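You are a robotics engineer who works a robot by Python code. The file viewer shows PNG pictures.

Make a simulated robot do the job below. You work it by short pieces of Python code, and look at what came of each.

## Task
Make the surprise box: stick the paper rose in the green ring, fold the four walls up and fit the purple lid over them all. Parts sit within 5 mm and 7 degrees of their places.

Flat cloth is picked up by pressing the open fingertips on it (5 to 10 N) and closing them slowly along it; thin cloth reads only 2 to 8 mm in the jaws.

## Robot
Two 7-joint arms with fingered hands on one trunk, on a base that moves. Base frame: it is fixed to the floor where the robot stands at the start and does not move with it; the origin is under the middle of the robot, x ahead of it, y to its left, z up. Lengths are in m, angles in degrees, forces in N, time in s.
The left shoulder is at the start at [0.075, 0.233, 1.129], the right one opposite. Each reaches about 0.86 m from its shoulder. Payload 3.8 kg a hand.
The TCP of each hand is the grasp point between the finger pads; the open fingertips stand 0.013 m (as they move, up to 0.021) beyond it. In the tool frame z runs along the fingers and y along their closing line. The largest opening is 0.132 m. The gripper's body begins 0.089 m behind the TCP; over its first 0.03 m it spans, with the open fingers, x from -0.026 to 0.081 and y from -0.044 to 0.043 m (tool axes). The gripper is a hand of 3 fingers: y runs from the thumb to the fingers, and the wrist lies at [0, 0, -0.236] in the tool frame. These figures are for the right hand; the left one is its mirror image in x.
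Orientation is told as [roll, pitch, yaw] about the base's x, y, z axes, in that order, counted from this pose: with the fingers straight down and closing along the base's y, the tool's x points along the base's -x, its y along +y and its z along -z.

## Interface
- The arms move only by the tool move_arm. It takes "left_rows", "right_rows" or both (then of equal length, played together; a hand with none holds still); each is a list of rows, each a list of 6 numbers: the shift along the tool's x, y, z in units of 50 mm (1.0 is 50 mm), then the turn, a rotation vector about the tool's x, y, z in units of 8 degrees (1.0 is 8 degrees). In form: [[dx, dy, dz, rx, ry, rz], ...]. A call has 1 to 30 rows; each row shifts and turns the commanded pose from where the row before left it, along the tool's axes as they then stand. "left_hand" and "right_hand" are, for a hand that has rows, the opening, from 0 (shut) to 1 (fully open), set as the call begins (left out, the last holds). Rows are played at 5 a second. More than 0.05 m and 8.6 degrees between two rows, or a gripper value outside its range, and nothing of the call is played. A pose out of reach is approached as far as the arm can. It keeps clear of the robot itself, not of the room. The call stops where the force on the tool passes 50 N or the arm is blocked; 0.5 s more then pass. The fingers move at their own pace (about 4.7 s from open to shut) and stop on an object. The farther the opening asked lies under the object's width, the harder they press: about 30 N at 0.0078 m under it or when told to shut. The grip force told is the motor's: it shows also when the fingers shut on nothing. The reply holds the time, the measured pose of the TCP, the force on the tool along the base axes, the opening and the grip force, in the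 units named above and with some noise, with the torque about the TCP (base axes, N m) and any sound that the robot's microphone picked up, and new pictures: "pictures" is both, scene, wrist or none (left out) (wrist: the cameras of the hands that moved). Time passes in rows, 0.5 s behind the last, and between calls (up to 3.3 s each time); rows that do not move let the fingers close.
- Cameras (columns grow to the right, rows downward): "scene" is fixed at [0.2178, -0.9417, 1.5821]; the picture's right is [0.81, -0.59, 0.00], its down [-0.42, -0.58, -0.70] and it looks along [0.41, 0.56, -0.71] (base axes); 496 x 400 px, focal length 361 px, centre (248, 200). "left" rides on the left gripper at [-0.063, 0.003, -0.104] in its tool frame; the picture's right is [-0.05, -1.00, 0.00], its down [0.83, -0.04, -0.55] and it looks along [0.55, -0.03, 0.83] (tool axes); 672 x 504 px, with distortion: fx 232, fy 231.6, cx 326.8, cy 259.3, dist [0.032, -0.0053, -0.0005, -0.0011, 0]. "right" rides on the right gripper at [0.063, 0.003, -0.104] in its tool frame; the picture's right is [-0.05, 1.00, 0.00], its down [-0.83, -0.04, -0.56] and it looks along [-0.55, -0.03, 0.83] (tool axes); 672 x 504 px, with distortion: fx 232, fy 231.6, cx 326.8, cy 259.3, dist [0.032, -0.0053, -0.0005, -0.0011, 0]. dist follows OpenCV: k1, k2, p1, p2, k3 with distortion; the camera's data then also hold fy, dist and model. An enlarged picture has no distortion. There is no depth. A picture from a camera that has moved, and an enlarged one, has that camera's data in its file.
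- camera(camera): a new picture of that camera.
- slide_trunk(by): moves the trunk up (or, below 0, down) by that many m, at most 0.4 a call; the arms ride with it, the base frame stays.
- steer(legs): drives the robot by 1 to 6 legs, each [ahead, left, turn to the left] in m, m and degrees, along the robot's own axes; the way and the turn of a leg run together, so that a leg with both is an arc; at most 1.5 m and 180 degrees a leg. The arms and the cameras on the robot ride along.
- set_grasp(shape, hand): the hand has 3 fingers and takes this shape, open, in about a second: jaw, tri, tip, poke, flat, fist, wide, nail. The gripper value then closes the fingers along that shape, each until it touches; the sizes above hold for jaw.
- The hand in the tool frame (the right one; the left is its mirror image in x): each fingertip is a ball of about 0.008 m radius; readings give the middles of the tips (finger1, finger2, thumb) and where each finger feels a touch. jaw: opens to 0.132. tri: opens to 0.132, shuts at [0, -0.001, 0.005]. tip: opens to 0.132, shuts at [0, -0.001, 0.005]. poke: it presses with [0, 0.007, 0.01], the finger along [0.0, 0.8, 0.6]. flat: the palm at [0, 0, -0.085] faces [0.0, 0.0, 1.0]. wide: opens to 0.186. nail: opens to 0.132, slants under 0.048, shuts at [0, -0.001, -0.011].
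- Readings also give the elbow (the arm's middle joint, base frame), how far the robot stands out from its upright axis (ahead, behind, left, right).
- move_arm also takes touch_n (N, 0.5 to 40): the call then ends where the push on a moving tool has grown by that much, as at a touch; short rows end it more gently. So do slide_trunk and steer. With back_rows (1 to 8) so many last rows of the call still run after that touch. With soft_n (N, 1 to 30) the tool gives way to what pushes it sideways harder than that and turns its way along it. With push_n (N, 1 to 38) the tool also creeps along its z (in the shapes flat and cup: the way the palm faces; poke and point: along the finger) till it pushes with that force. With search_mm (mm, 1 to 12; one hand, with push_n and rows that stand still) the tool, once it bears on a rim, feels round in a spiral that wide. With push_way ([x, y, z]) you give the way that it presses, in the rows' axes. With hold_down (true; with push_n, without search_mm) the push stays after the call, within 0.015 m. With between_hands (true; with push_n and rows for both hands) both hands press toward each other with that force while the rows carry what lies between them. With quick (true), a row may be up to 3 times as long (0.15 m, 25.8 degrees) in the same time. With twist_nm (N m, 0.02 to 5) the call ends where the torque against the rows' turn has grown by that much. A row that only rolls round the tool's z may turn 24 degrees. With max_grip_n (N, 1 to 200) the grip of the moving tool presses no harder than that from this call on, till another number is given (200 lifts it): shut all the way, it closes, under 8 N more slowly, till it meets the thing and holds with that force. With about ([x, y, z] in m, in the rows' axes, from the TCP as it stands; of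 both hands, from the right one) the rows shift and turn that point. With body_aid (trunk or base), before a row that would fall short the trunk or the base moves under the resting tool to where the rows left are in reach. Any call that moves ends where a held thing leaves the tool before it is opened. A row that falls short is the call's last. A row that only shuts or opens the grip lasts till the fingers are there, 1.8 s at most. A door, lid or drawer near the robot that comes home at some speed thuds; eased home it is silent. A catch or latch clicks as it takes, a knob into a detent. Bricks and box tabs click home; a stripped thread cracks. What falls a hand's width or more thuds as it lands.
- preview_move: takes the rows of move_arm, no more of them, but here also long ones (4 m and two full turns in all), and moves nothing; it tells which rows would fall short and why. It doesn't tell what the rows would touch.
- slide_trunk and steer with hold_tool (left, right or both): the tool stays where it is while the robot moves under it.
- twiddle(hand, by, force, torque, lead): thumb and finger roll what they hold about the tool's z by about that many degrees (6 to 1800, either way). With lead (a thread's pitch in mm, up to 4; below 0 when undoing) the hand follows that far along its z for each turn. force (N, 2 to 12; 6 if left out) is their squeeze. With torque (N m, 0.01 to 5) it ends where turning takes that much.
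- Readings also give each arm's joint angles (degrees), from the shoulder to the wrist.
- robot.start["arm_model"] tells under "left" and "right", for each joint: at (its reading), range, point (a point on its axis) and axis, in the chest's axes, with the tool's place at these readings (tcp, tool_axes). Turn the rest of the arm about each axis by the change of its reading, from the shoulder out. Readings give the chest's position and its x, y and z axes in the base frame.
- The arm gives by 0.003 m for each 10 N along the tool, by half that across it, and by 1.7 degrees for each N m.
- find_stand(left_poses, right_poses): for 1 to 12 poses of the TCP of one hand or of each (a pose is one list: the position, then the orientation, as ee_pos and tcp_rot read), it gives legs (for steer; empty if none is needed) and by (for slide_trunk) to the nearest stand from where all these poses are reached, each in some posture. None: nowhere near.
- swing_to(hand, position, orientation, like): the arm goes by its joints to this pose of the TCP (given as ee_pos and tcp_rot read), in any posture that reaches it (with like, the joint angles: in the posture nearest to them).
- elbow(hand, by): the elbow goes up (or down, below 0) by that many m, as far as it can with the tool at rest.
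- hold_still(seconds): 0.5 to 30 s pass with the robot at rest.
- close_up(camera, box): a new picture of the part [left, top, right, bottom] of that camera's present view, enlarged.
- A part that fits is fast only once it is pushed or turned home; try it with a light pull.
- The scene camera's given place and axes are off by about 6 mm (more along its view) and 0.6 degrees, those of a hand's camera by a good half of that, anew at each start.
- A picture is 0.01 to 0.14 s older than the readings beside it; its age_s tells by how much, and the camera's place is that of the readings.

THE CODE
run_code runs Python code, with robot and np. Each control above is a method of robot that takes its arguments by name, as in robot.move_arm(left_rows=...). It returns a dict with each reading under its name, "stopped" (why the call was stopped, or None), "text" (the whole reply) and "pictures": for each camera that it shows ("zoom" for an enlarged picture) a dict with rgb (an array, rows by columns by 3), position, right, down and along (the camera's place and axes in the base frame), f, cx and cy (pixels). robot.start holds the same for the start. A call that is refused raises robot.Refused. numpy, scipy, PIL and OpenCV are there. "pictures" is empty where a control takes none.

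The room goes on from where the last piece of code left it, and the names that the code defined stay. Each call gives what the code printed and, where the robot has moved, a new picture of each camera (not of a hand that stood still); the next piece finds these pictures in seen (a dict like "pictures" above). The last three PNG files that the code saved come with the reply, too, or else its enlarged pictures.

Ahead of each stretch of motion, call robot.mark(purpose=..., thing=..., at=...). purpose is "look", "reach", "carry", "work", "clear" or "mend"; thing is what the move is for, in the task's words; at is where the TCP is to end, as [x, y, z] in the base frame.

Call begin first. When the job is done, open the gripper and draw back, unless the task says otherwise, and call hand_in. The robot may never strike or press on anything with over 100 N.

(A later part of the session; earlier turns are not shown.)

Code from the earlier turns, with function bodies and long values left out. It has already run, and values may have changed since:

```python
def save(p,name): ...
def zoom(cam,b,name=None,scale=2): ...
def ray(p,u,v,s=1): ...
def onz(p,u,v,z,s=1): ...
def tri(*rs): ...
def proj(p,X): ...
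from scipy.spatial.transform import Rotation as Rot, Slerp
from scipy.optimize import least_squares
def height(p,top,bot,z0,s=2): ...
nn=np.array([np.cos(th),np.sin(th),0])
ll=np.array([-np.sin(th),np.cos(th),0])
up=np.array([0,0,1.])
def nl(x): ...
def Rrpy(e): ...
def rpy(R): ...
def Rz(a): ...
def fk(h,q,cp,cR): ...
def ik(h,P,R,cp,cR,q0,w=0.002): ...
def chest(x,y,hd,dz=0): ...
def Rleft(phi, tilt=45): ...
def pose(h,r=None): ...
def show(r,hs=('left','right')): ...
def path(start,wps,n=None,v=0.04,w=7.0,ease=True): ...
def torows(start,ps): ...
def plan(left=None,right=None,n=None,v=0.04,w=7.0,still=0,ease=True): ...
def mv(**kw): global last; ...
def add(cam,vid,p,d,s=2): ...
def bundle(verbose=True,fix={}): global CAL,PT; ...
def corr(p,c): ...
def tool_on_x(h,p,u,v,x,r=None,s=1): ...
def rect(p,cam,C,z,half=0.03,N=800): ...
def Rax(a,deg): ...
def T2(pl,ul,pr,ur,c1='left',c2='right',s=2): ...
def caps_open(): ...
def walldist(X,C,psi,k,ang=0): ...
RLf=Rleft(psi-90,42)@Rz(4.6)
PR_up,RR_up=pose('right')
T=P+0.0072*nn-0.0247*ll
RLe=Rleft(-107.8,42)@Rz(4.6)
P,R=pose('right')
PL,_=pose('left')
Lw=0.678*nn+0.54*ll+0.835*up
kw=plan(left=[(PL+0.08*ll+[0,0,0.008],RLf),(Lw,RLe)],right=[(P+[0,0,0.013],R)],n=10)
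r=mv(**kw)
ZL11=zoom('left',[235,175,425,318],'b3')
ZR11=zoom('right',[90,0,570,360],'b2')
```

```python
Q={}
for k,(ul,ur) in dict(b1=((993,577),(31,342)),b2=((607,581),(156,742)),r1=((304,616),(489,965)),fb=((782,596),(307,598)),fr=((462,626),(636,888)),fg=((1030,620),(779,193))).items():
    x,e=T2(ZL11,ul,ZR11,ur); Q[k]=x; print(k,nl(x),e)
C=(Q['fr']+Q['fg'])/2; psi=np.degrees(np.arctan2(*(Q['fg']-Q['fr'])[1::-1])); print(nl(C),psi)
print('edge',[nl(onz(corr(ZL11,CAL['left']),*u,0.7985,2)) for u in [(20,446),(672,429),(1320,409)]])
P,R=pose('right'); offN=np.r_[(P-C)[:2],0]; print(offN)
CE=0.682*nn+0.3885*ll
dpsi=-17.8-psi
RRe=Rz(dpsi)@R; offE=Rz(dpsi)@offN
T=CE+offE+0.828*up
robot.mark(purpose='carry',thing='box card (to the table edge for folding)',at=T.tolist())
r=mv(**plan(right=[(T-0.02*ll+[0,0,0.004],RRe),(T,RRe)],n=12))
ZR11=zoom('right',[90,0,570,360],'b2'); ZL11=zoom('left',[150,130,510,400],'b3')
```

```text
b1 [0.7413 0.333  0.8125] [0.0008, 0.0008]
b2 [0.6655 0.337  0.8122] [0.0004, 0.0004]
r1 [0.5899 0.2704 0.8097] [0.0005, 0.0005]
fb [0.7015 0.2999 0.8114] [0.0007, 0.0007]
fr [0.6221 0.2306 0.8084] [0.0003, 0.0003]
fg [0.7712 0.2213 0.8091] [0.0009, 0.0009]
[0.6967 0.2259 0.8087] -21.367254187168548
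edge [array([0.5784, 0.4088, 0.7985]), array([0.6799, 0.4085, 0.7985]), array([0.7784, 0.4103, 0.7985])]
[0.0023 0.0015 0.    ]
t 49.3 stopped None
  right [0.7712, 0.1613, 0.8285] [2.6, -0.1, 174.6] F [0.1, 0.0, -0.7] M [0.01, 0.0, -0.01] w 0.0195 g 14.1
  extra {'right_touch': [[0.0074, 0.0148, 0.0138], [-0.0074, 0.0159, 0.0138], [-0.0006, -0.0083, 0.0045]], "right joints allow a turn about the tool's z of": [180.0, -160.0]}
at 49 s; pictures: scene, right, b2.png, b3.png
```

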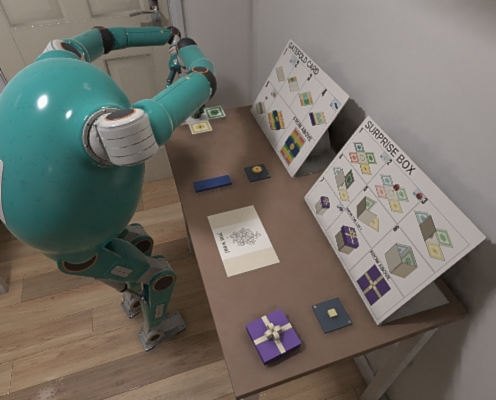

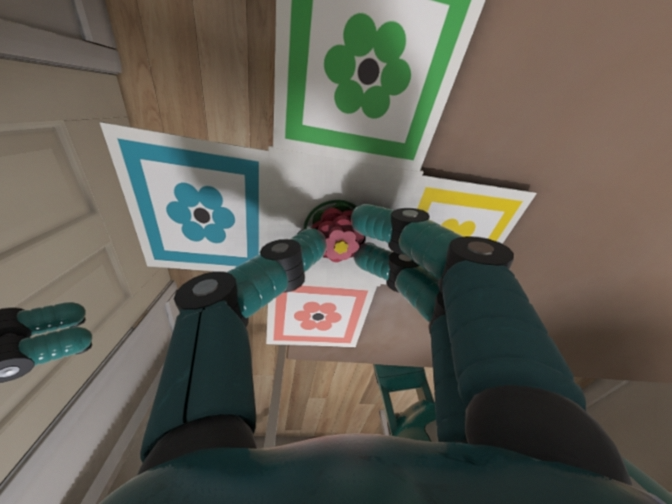

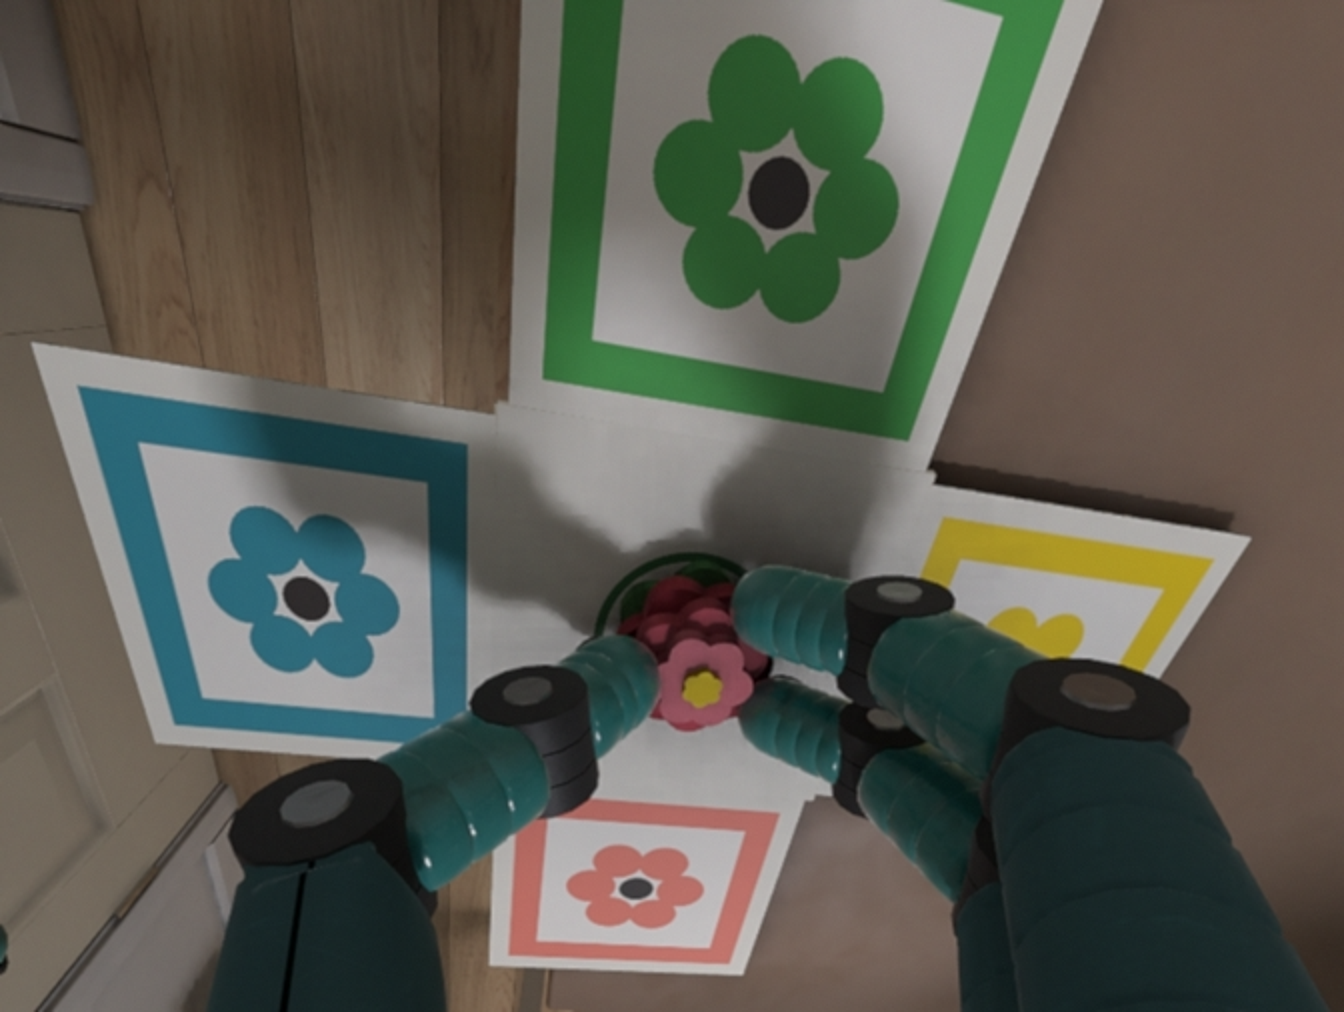

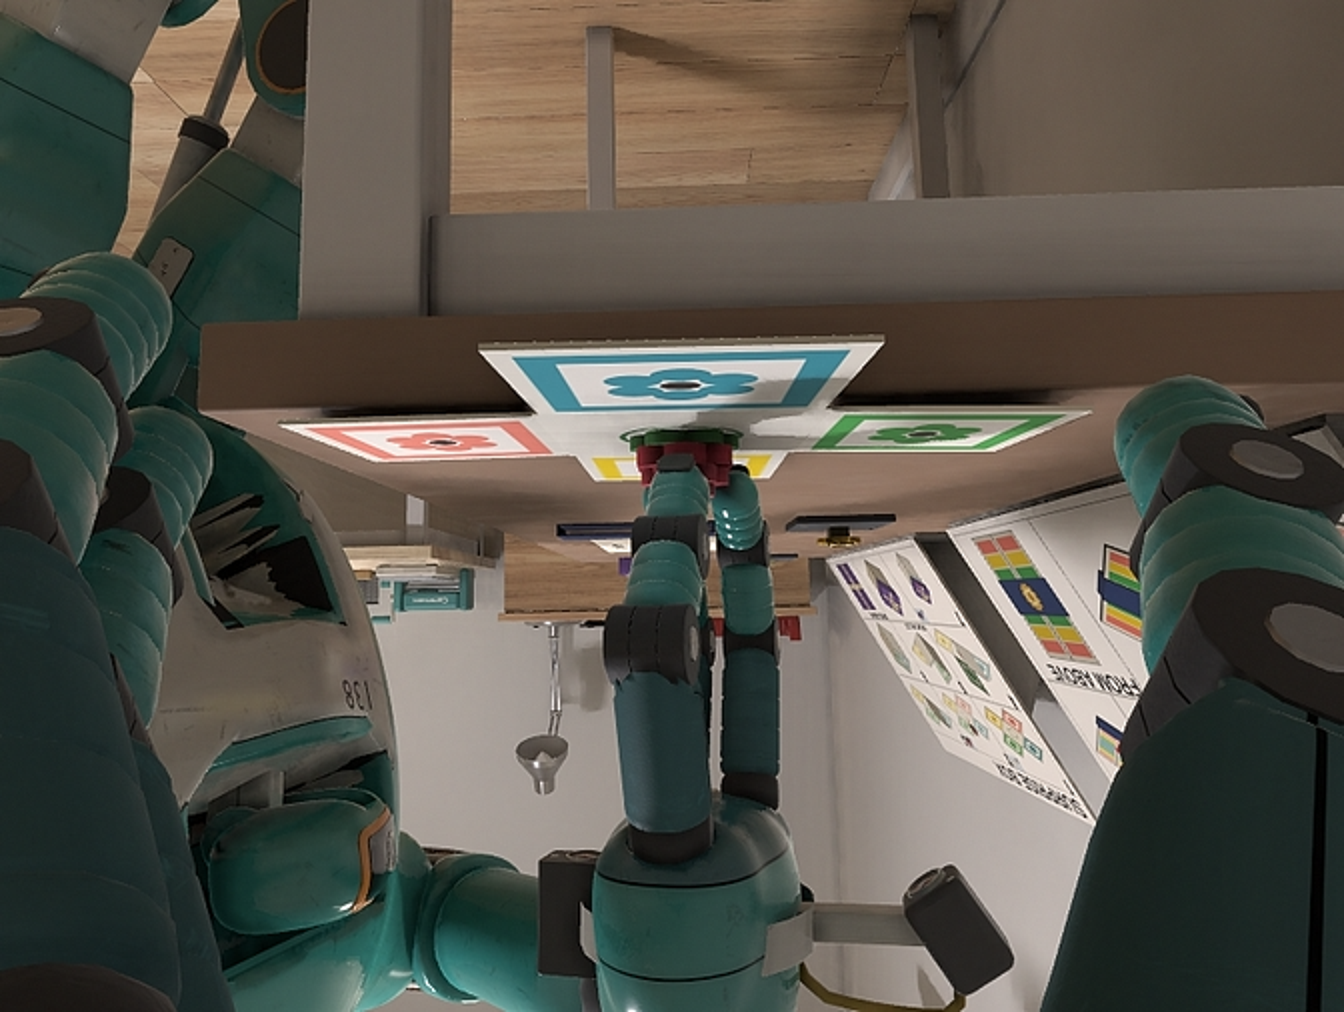

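```python
Q={}
for k,(ul,ur) in dict(b1=((885,341),(31,342)),b2=((478,349),(156,742)),r1=((278,424),(489,965)),r2=((376,462),(743,975)),fb=((680,385),(307,598)),fr=((441,442),(636,888)),fg=((923,434),(779,193))).items():
    x,e=T2(ZL11,ul,ZR11,ur); Q[k]=x; print(k,nl(x),e)
C=(Q['fr']+Q['fg'])/2; psi=np.degrees(np.arctan2(*(Q['fg']-Q['fr'])[1::-1])); print(nl(C),psi)
print('edge R',nl(onz(corr(ZR11,CAL['right']),548,975,0.799,2)),nl(onz(corr(ZR11,CAL['right']),546,1006,0.799,2)))
print('corner',[nl(T2(ZL11,(199,414),ZR11,(546,1007))[0]),T2(ZL11,(199,414),ZR11,(546,1007))[1]])
```

```text
b1 [0.72   0.4981 0.8102] [0.0002, 0.0002]
b2 [0.6441 0.4983 0.8095] [0.0003, 0.0003]
r1 [0.5728 0.4268 0.8075] [0.0002, 0.0002]
r2 [0.5731 0.351  0.8059] [0.0004, 0.0004]
fb [0.682  0.4632 0.8087] [0.0004, 0.0004]
fr [0.6071 0.3888 0.8062] [0.0006, 0.0006]
fg [0.7566 0.3886 0.8078] [0.0003, 0.0003]
[0.6818 0.3887 0.807 ] -17.855398852262798
edge R [0.5585 0.4096 0.799 ] [0.5423 0.4092 0.799 ]
corner [array([0.5414, 0.4092, 0.7997]), [0.0008, 0.0008]]
at 49 s; pictures: none, as the robot has not moved
```

```python
P,R=pose('right')
RRe=Rax(ll,0.5)@Rax(nn,-1.1)@R
robot.mark(purpose='work',thing='box card (hold it down)',at=[float(P[0]),float(P[1]+0.002),0.822])
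r=mv(**plan(right=[(P+0.0025*ll-[0,0,0.004],RRe)],n=2))
r=mv(right_rows=[[0]*6]*7,push_n=10,hold_down=True); print(r['right_fingertips'])
Lin=0.678*nn+0.430*ll+0.774*up
kw=plan(left=[(Lin+0.06*ll+[0,0,0.002],RLe),(Lin,RLe)],n=9)
pv=robot.preview_move(**kw); print(pv['text'])
if 'every row' in pv['text'] and r['right_wrist_force'][2]>6:
    robot.mark(purpose='reach',thing='red and green walls',at=Lin.tolist())
    r=mv(**kw); print(Lin,r['right_wrist_force'])
ZR12=zoom('right',[30,0,570,400],'b2')
```

```text
t 50.0 stopped None
  right [0.7712, 0.1648, 0.8244] [3.4, -0.7, 174.6] F [-0.2, 0.6, -0.1] M [-0.03, 0.02, -0.02] w 0.0195 g 14.1
  extra {'right_touch': [[0.0072, 0.015, 0.0142], [-0.0067, 0.0164, 0.0141], [0.0001, -0.0083, 0.0042]], "right joints allow a turn about the tool's z of": [180.0, -150.0]}
t 51.5 stopped None
  right [0.7709, 0.1638, 0.8222] [3.5, -0.6, 174.6] F [-0.2, 0.3, 9.2] M [-0.11, 0.04, 0.0] w 0.0196 g 13.7
  extra {'left_mean force': [-0.03, -0.19, 0.03], 'right_mean force': [0.18, -0.59, 8.8], 'right_still pressing with': 10, 'right_touch': [[0.007, 0.0149, 0.0132], [-0.0067, 0.0154, 0.0144], [-0.0002, -0.0089, 0.0054]], "right joints allow a turn about the tool's z of": [180.0, -150.0]}
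[[0.0125, 0.0166, 0.0053], [-0.0119, 0.0182, 0.0054], [-0.0006, -0.0128, 0.0025]]
every row is in reach
left fingertips at the last pose, as now bent (base frame): [[0.712, 0.234, 0.756], [0.705, 0.219, 0.774], [0.848, 0.175, 0.774]]
t 53.8 stopped None
  left [0.7761, 0.2032, 0.7727] [-5.3, 47.8, 65.2] F [-0.4, 0.4, 0.1] M [0.02, -0.01, -0.04] w 0.1322 g 0.1
  extra {'right_still pressing with': 10, 'right_touch': [[0.0069, 0.0154, 0.0126], [-0.0066, 0.0155, 0.0137], [-0.0002, -0.0086, 0.0045]], "left joints allow a turn about the tool's z of": [160.0, -200.0]}
[0.777  0.2022 0.774 ] [0.7, -0.9, 10.3]
at 54 s; pictures: scene, right, left, b2.png
```

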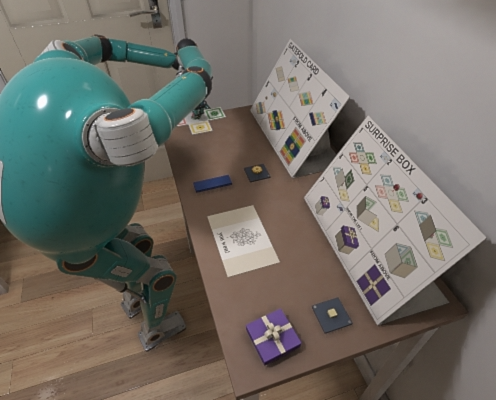

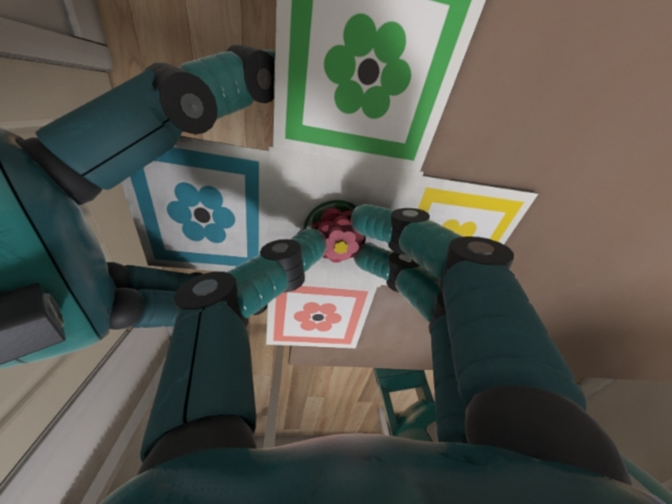

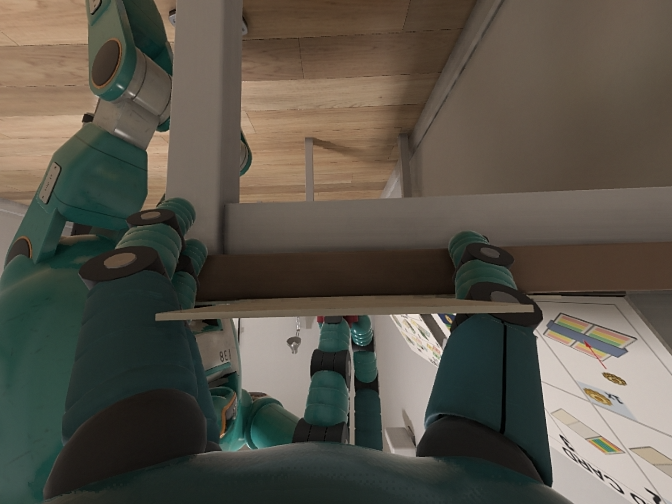

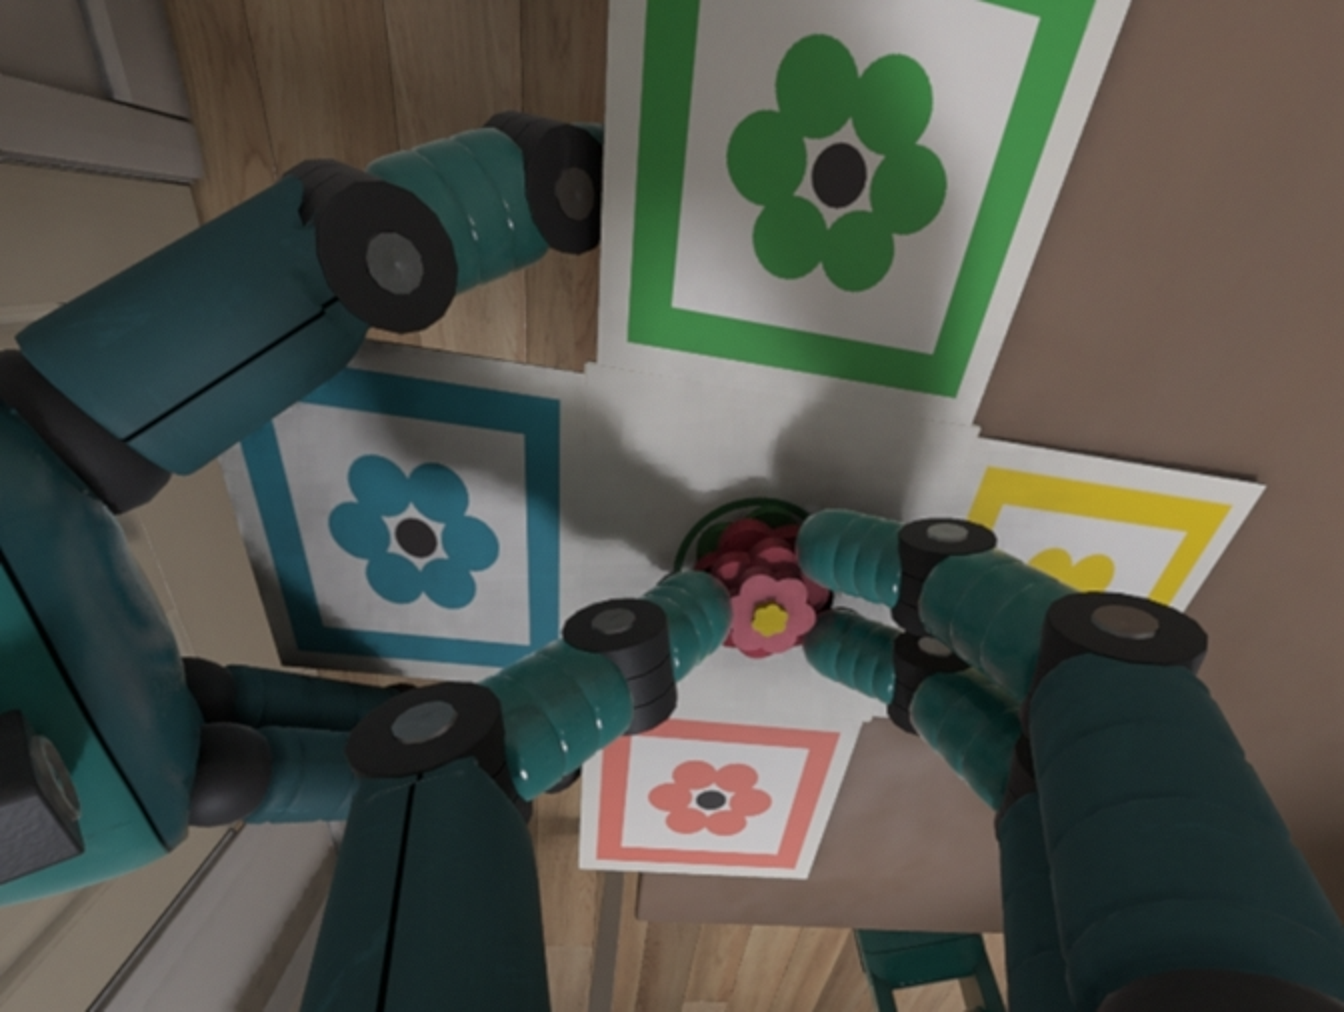

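```python
PL,RL_=pose('left')
robot.mark(purpose='work',thing='red and green walls (fold up)',at=(Lin+[0,0,0.075]-0.015*ll).tolist())
r=mv(**plan(left=[(PL+[0,0,0.03]-0.001*ll,RL_)],n=6),touch_n=6); print(r['right_wrist_force'],r['right_moment'])
ZR12=zoom('right',[30,0,570,400],'b2')
```

```text
t 55.7 stopped None
  left [0.7787, 0.2028, 0.8015] [-5.4, 47.8, 65.4] F [1.1, 1.2, -2.1] M [0.0, 0.01, -0.02] w 0.1322 g 0.1
  extra {'left_touch': [None, [0.0185, 0.0689, -0.0068], [0.0066, -0.0702, -0.0073]], 'right_still pressing with': 10, 'right_touch': [[0.0074, 0.0148, 0.014], [-0.0071, 0.016, 0.0145], [-0.0001, -0.0091, 0.0049]], "left joints allow a turn about the tool's z of": [170.0, -220.0]}
[-0.3, -1.6, 10.4] [-0.13, 0.03, -0.01]
at 56 s; pictures: scene, left, b2.png
```

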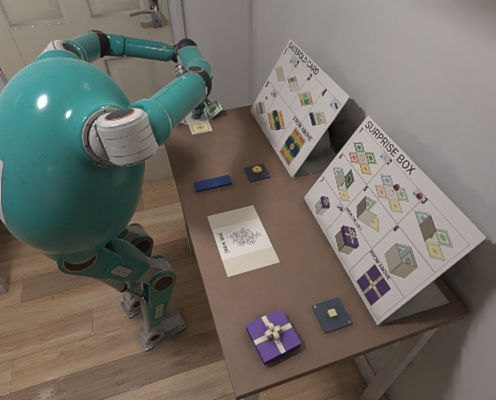

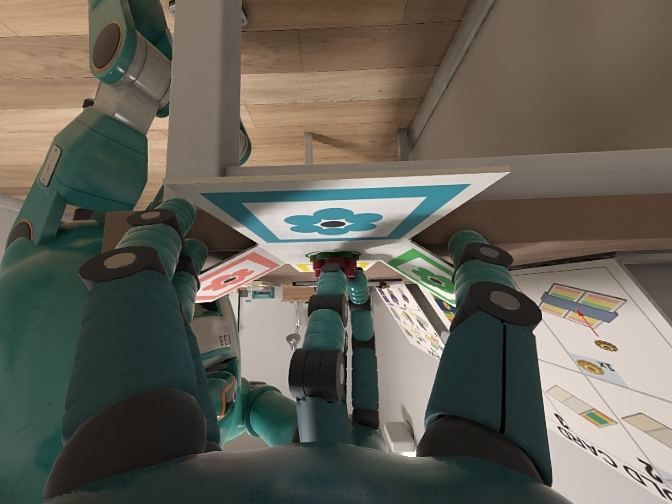

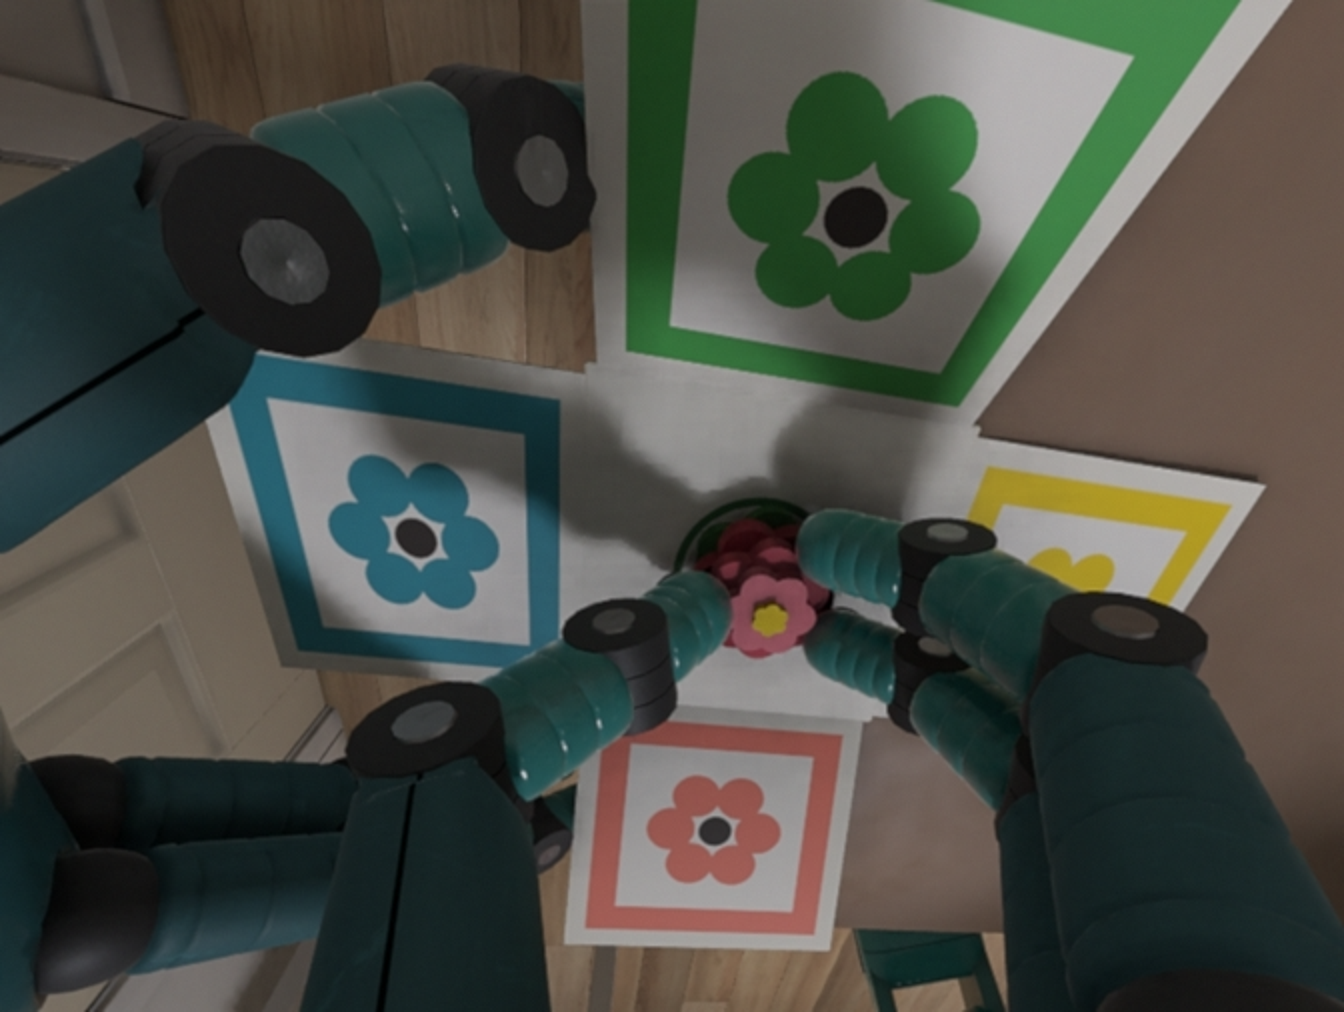

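```python
RLo=Rleft(-107.8,42)@Rz(-4.6)
Ltop=0.681*nn+0.415*ll+0.857*up
kw=plan(left=[(0.680*nn+0.424*ll+0.828*up,Rleft(-107.8,42)),(Ltop,RLo)],n=7,still=5)
pv=robot.preview_move(**kw); print(pv['text'])
if 'every row' in pv['text']:
    r=mv(**kw,left_hand=0.56,max_grip_n=6); print(r['right_wrist_force'],r['right_moment'],r['left_fingertips'],r['right_gripper_force'])
ZR12=zoom('right',[30,0,570,400],'b2')
```

```text
every row is in reach
left fingertips at the last pose, as now bent (base frame): [[0.704, 0.21, 0.851], [0.701, 0.194, 0.868], [0.847, 0.165, 0.851]]
t 58.6 stopped None
  left [0.7729, 0.1866, 0.8603] [5.2, 48.0, 79.0] F [2.2, -0.8, -0.4] M [0.0, -0.03, -0.04] w 0.0659 g 1.5
  extra {'left_mean force': [0.38, -0.4, -0.25], 'left_touch': [[-0.0125, 0.0274, 0.0059], None, [-0.0011, -0.0371, 0.0044]], 'right_mean force': [-0.28, -0.67, 10.64], 'right_still pressing with': 10, 'right_touch': [[0.007, 0.0155, 0.0126], [-0.0068, 0.0158, 0.0139], [0.0, -0.0088, 0.0042]], "left joints allow a turn about the tool's z of": [190.0, -180.0]}
[-0.2, 0.0, 11.3] [-0.11, -0.02, -0.02] [[-0.0117, 0.034, 0.0052], [0.0111, 0.0417, 0.0048], [-0.0003, -0.0456, 0.0035]] 13.8
at 59 s; pictures: scene, left, b2.png
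```

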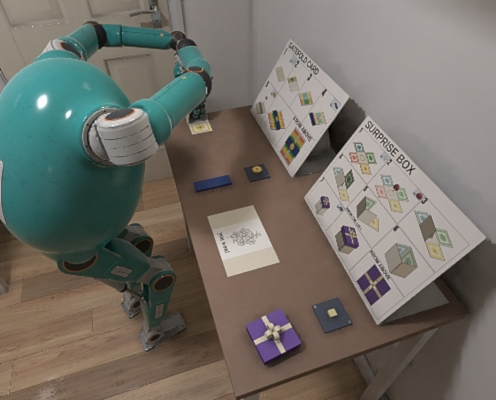

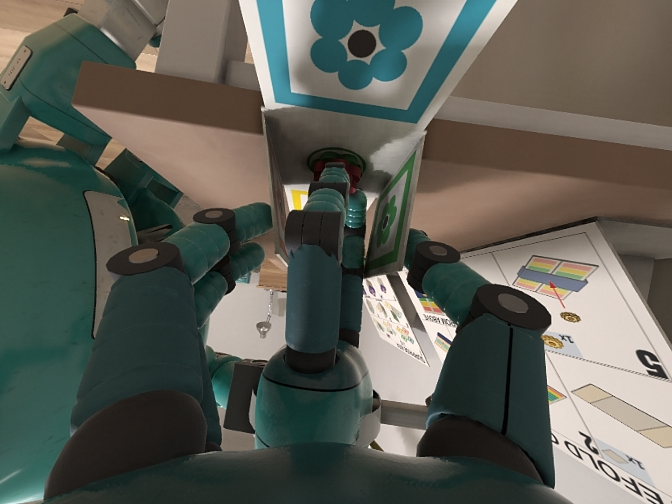

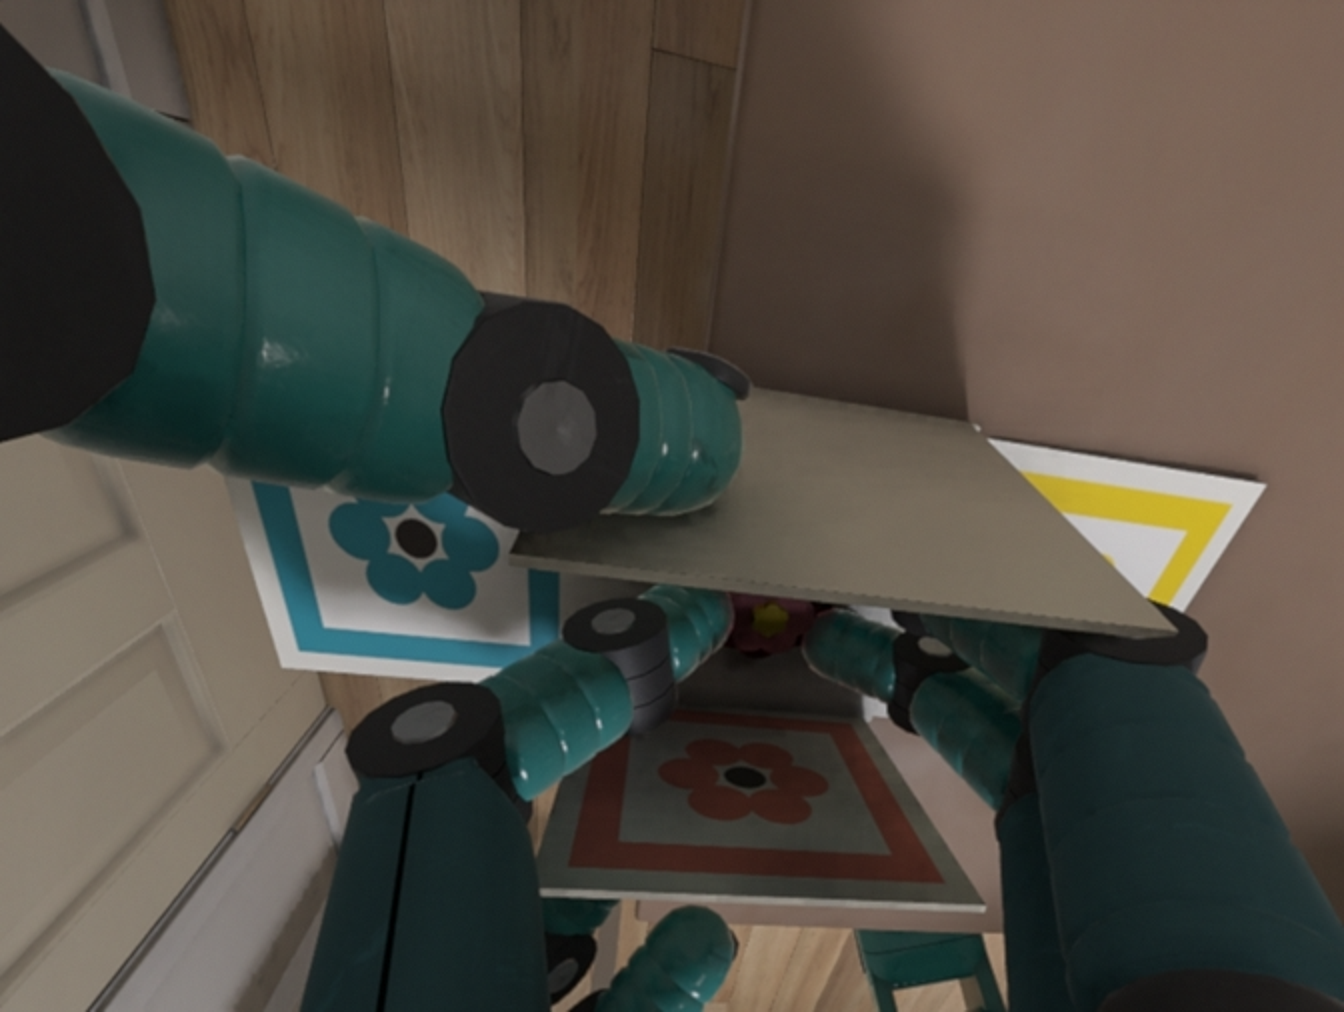

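```python
WK=dict(g=0,b=1,r=2,y=3)
def wpt(w,ang,s,h,t=0.0006):
    # point of wall w: s from the hinge, h along the hinge (ccw positive), t toward the printed side; net frame, origin on the base's top
    a=Rz(90*WK[w]); e,hh=a[:,0],a[:,1]; c,sn=np.cos(np.radians(ang)),np.sin(np.radians(ang))
    return 0.04*e-0.0006*up+s*(e*c+up*sn)+h*hh+t*(-e*sn+up*c)
def fitnet(obs,C0,psi0,angs,fixpose=False,tilt=False):
    # obs: (cam,pic,wall,s,h,t,(u,v))
    ws=sorted({o[2] for o in obs if o[3]>0})
    def f(x):
        Rn_=Rz(x[3])@Rot.from_rotvec(np.radians([x[4],x[5],0])).as_matrix(); res=[]
        for cam,p,w,s,h,t,uv in obs:
            X=x[:3]/1000+Rn_@wpt(w,x[6+ws.index(w)] if w in ws else 0,s,h,t)
            res+=list((proj(corr(p,CAL[cam]),X)[0]*2+.5-uv)/2)
        k=30 if fixpose else 0.1
        res+=list((x[:2]-C0[:2]*1000)*k)+[(x[2]-C0[2]*1000)*max(k,0.1 if tilt else 1),(x[3]-psi0)*k]+list(x[4:6]*(0.1 if tilt else 10))
        return np.array(res)
    s=least_squares(f,np.r_[C0*1000,psi0,0,0,[angs[w] for w in ws]],loss='soft_l1')
    print('C',nl(s.x[:3]/1000),'psi %.1f'%s.x[3],'tilt',s.x[4:6].round(1),dict(zip(ws,s.x[6:].round(1).tolist())),'maxres px',(abs(s.fun[:-6]).max()*2).round(1))
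    return s.x[:3]/1000,s.x[3],dict(zip(ws,s.x[6:]))
H=0.038;I=0.0006
p=ZR12
ob=[('right',p,'b',.035,0,I,(417,538)),('right',p,'g',.035,0,I,(839,175)),('right',p,'r',.035,0,I,(711,800)),('right',p,'y',.07,H,I,(1267,485)),('right',p,'r',.07,-H,I,(579,868)),('right',p,'r',.07,H,I,(807,879)),('right',p,'b',.07,H,I,(281,665)),('right',p,'g',0,.04,I,(586,363)),('right',p,'g',0,-.04,I,(981,426))]
CN,psiN,_=fitnet(ob,0.681*nn+0.391*ll+0.8004*up,-17.8,dict(g=0,b=0,r=0,y=0))
fitnet([('right',p,'g',.07,H,I,(509,565)),('right',p,'g',.07,-H,I,(1174,637)),('right',p,'r',.07,H,I,(985,906))],CN,psiN,dict(g=90,r=90),True)
PIC12=p
```

```text
C [0.6822 0.39   0.8004] psi -17.9 tilt [ 0. -0.] {'b': 0.3, 'g': 0.1, 'r': 0.5, 'y': 0.7} maxres px 1.6
C [0.6822 0.39   0.8004] psi -17.9 tilt [ 0. -0.] {'g': 96.4, 'r': 103.0} maxres px 3.1
at 59 s; pictures: none, as the robot has not moved
```

```python
PL,RL_=pose('left')
Lw=0.678*nn+0.53*ll+0.835*up
robot.mark(purpose='clear',thing='red and green walls',at=Lw.tolist())
kw=plan(left=[(PL+0.05*ll,RL_),(Lw,RLe)],n=7); kw['left_rows']=[[0]*6]*3+kw['left_rows']
r=mv(**kw,left_hand=1.0)
ZR12=zoom('right',[30,0,570,400],'b2'); ZL12=zoom('left',[200,170,460,365],'b3')
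```

```text
t 62.2 stopped None
  left [0.8089, 0.2981, 0.8333] [-4.9, 47.4, 65.4] F [-0.1, 0.2, -0.1] M [0.0, 0.02, -0.03] w 0.1317 g 0.1
  extra {'right_still pressing with': 10, 'right_touch': [[0.0064, 0.0152, 0.0129], [-0.0073, 0.0166, 0.0141], [0.0, -0.0099, 0.0056]], "left joints allow a turn about the tool's z of": [150.0, -200.0]}
at 62 s; pictures: scene, left, b2.png, b3.png
```

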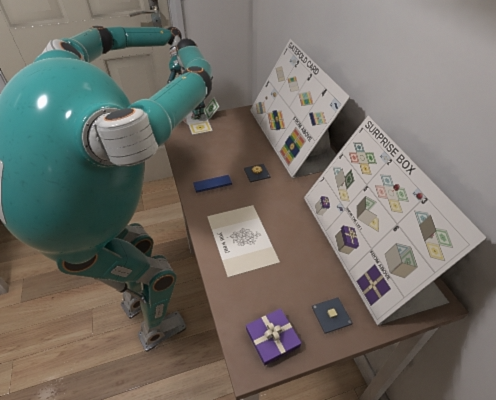

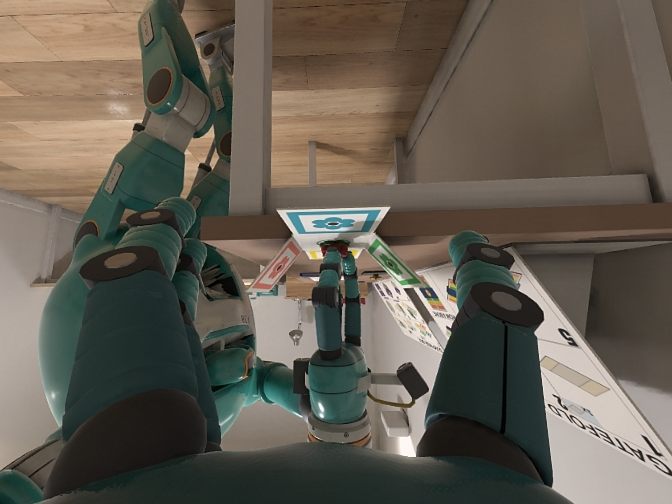

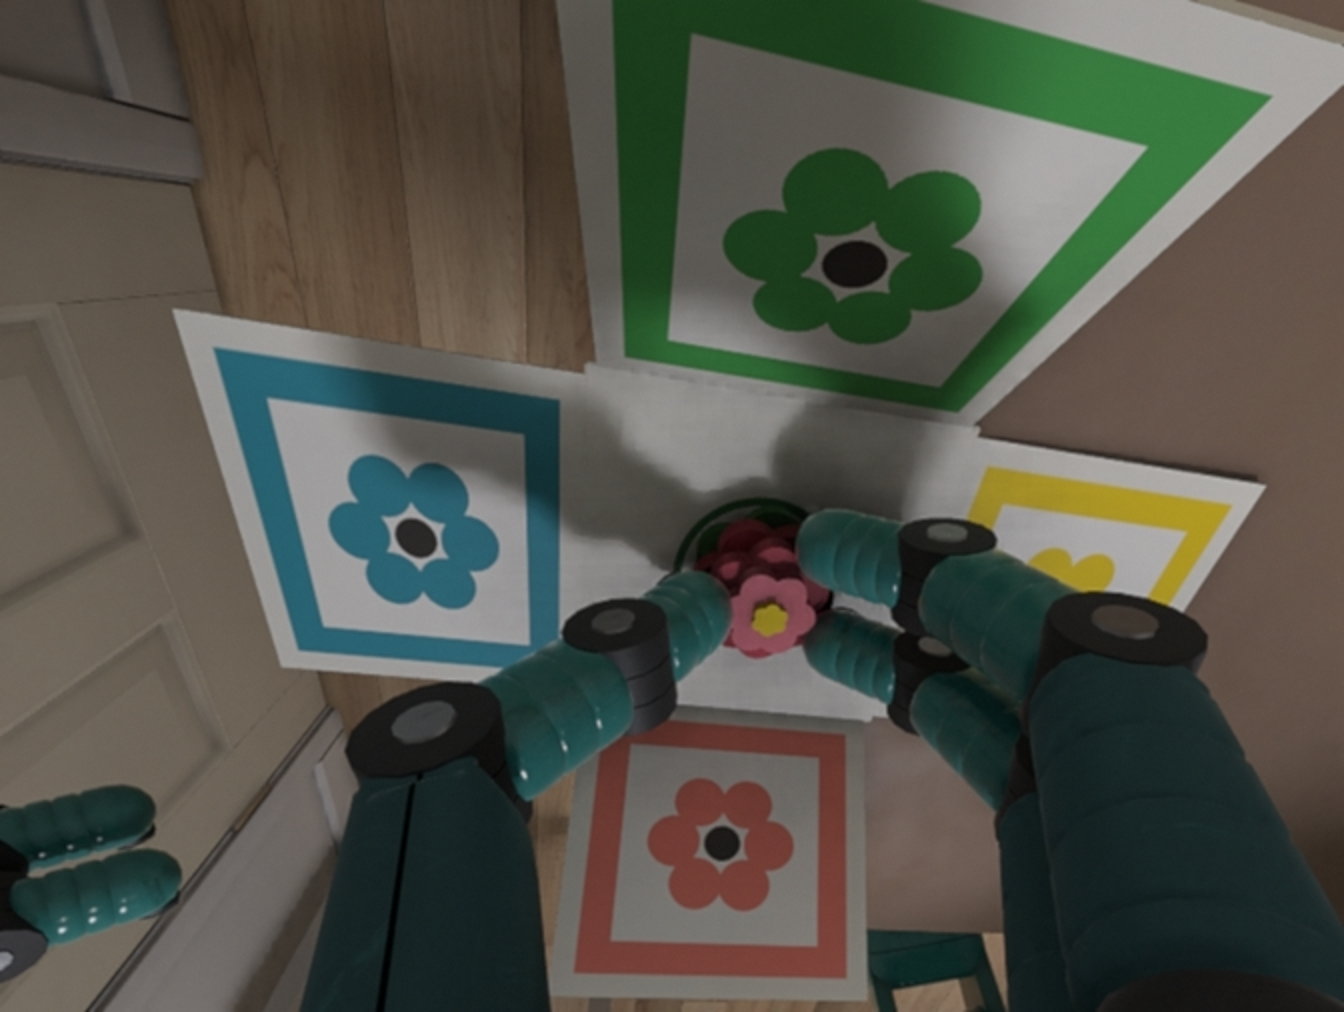

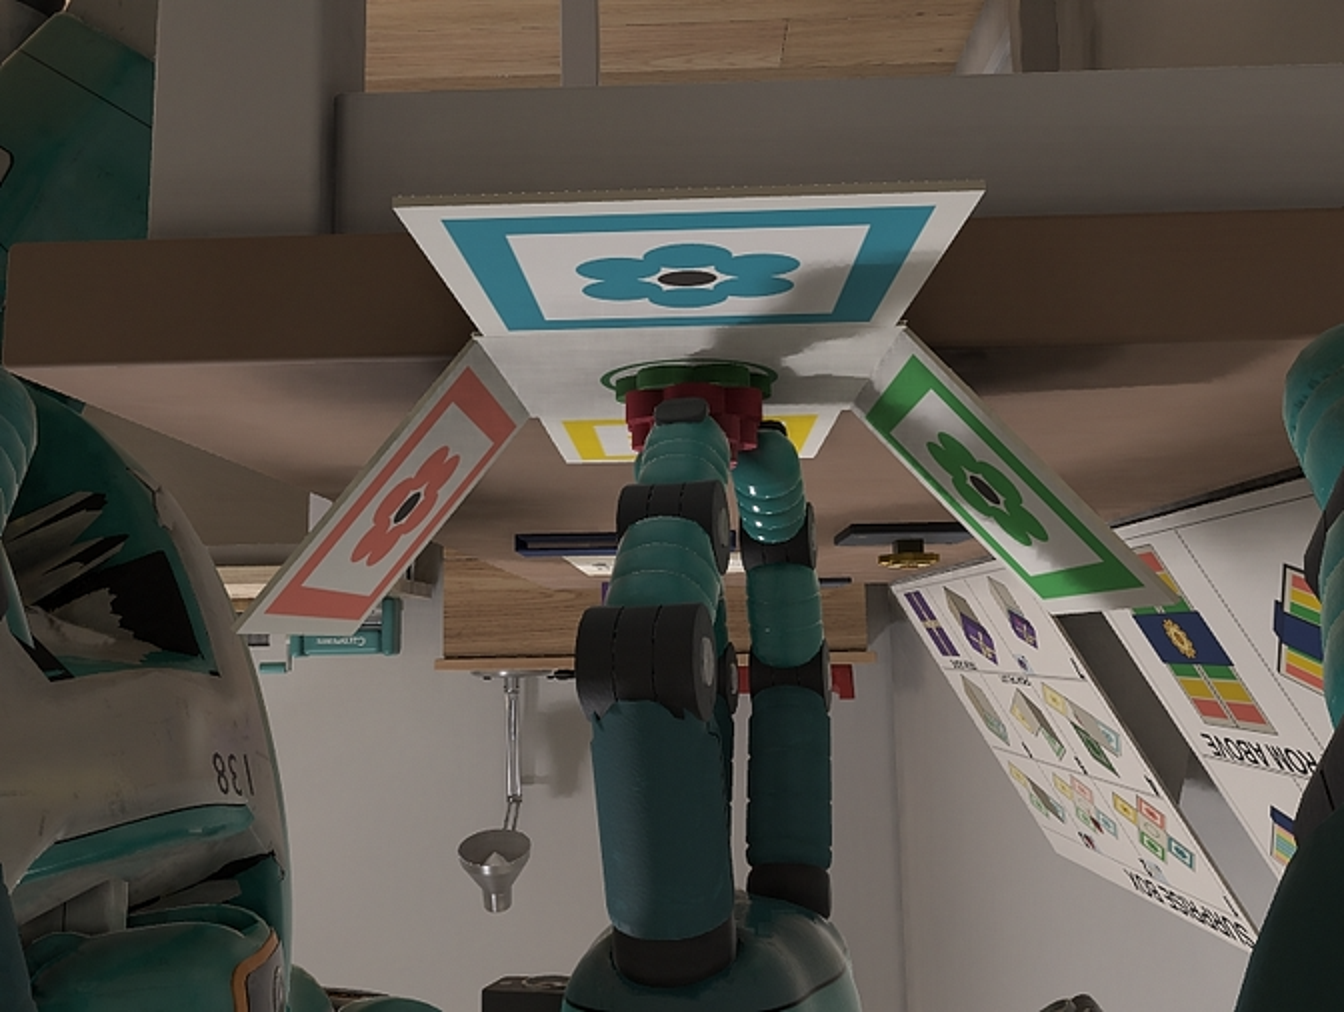

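```python
p=ZR12;q=ZL12
_=fitnet([('right',p,'g',.035,0,I,(855,264)),('right',p,'r',.035,0,I,(722,844)),('right',p,'r',.07,H,I,(868,1000)),('right',p,'r',.07,-H,I,(550,994))],CN,psiN,dict(g=50,r=50),True)
_=fitnet([('left',q,'g',.035,0,I,(985,489)),('left',q,'r',.035,0,I,(407,507)),('left',q,'r',.07,H,I,(357,633)),('left',q,'r',.07,-H,I,(240,633)),('left',q,'g',.07,H,I,(1176,603)),('left',q,'g',.07,-H,I,(1056,614)),('left',q,'b',.07,H,I,(392,208)),('left',q,'b',.07,-H,I,(986,190)),('left',q,'b',.035,0,I,(687,278))],CN,psiN,dict(g=50,r=50,b=0),False,True)
```

```text
C [0.6822 0.39   0.8004] psi -17.9 tilt [ 0. -0.] {'g': 48.3, 'r': 49.1} maxres px 3.4
C [0.6824 0.3888 0.8003] psi -17.6 tilt [0.2 0.1] {'b': 0.6, 'g': 48.3, 'r': 51.0} maxres px 2.8
at 62 s; pictures: none, as the robot has not moved
```

```python
P,R=pose('right'); P=np.r_[(P[:2]+[0.7709,0.1638])/2,0.8222]; R=Rrpy([3.45,-0.65,174.6])
off=np.r_[(P-CN)[:2],0]; print(off)
start=(P-[0,0,0.0035],R)   # commanded pose lies deeper by the press
wps=[(P+[0,0,0.004],R)]
for a in (0,15,30,45,60,75,90):
    c=CN-0.012*np.sin(np.radians(2*a))*ll+0.001*a/90*ll
    wps.append((np.r_[c[:2],0.8305 if a<90 else 0.8285]+Rz(-a)@off,Rz(-a)@R))
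ps=path(start,wps[:2],n=3,ease=False)+path(wps[1],wps[2:],n=15)
rows=torows(start,ps)
pv=robot.preview_move(right_rows=rows); print(pv['text'])
if 'every row' in pv['text']:
    robot.mark(purpose='carry',thing='box card (quarter turn for the other two walls)',at=ps[-1][0].tolist())
    r=mv(right_rows=rows)
ZR13=zoom('right',[30,0,570,400],'b2'); ZL13=zoom('left',[200,170,460,365],'b3')
```

```text
[0.0021 0.0011 0.    ]
every row is in reach
right fingertips at the last pose, as now bent (base frame): [[0.753, 0.152, 0.823], [0.753, 0.176, 0.824], [0.783, 0.161, 0.825]]
t 66.2 stopped None
  right [0.7708, 0.1631, 0.8291] [3.5, -0.7, 84.6] F [-0.2, 0.0, 0.0] M [0.01, 0.0, 0.01] w 0.0196 g 13.6
  extra {'right_touch': [[0.0073, 0.0154, 0.0141], [-0.0069, 0.0157, 0.0134], [0.0008, -0.0083, 0.0052]], "right joints allow a turn about the tool's z of": [90.0, -250.0]}
at 66 s; pictures: scene, right, b2.png, b3.png
```

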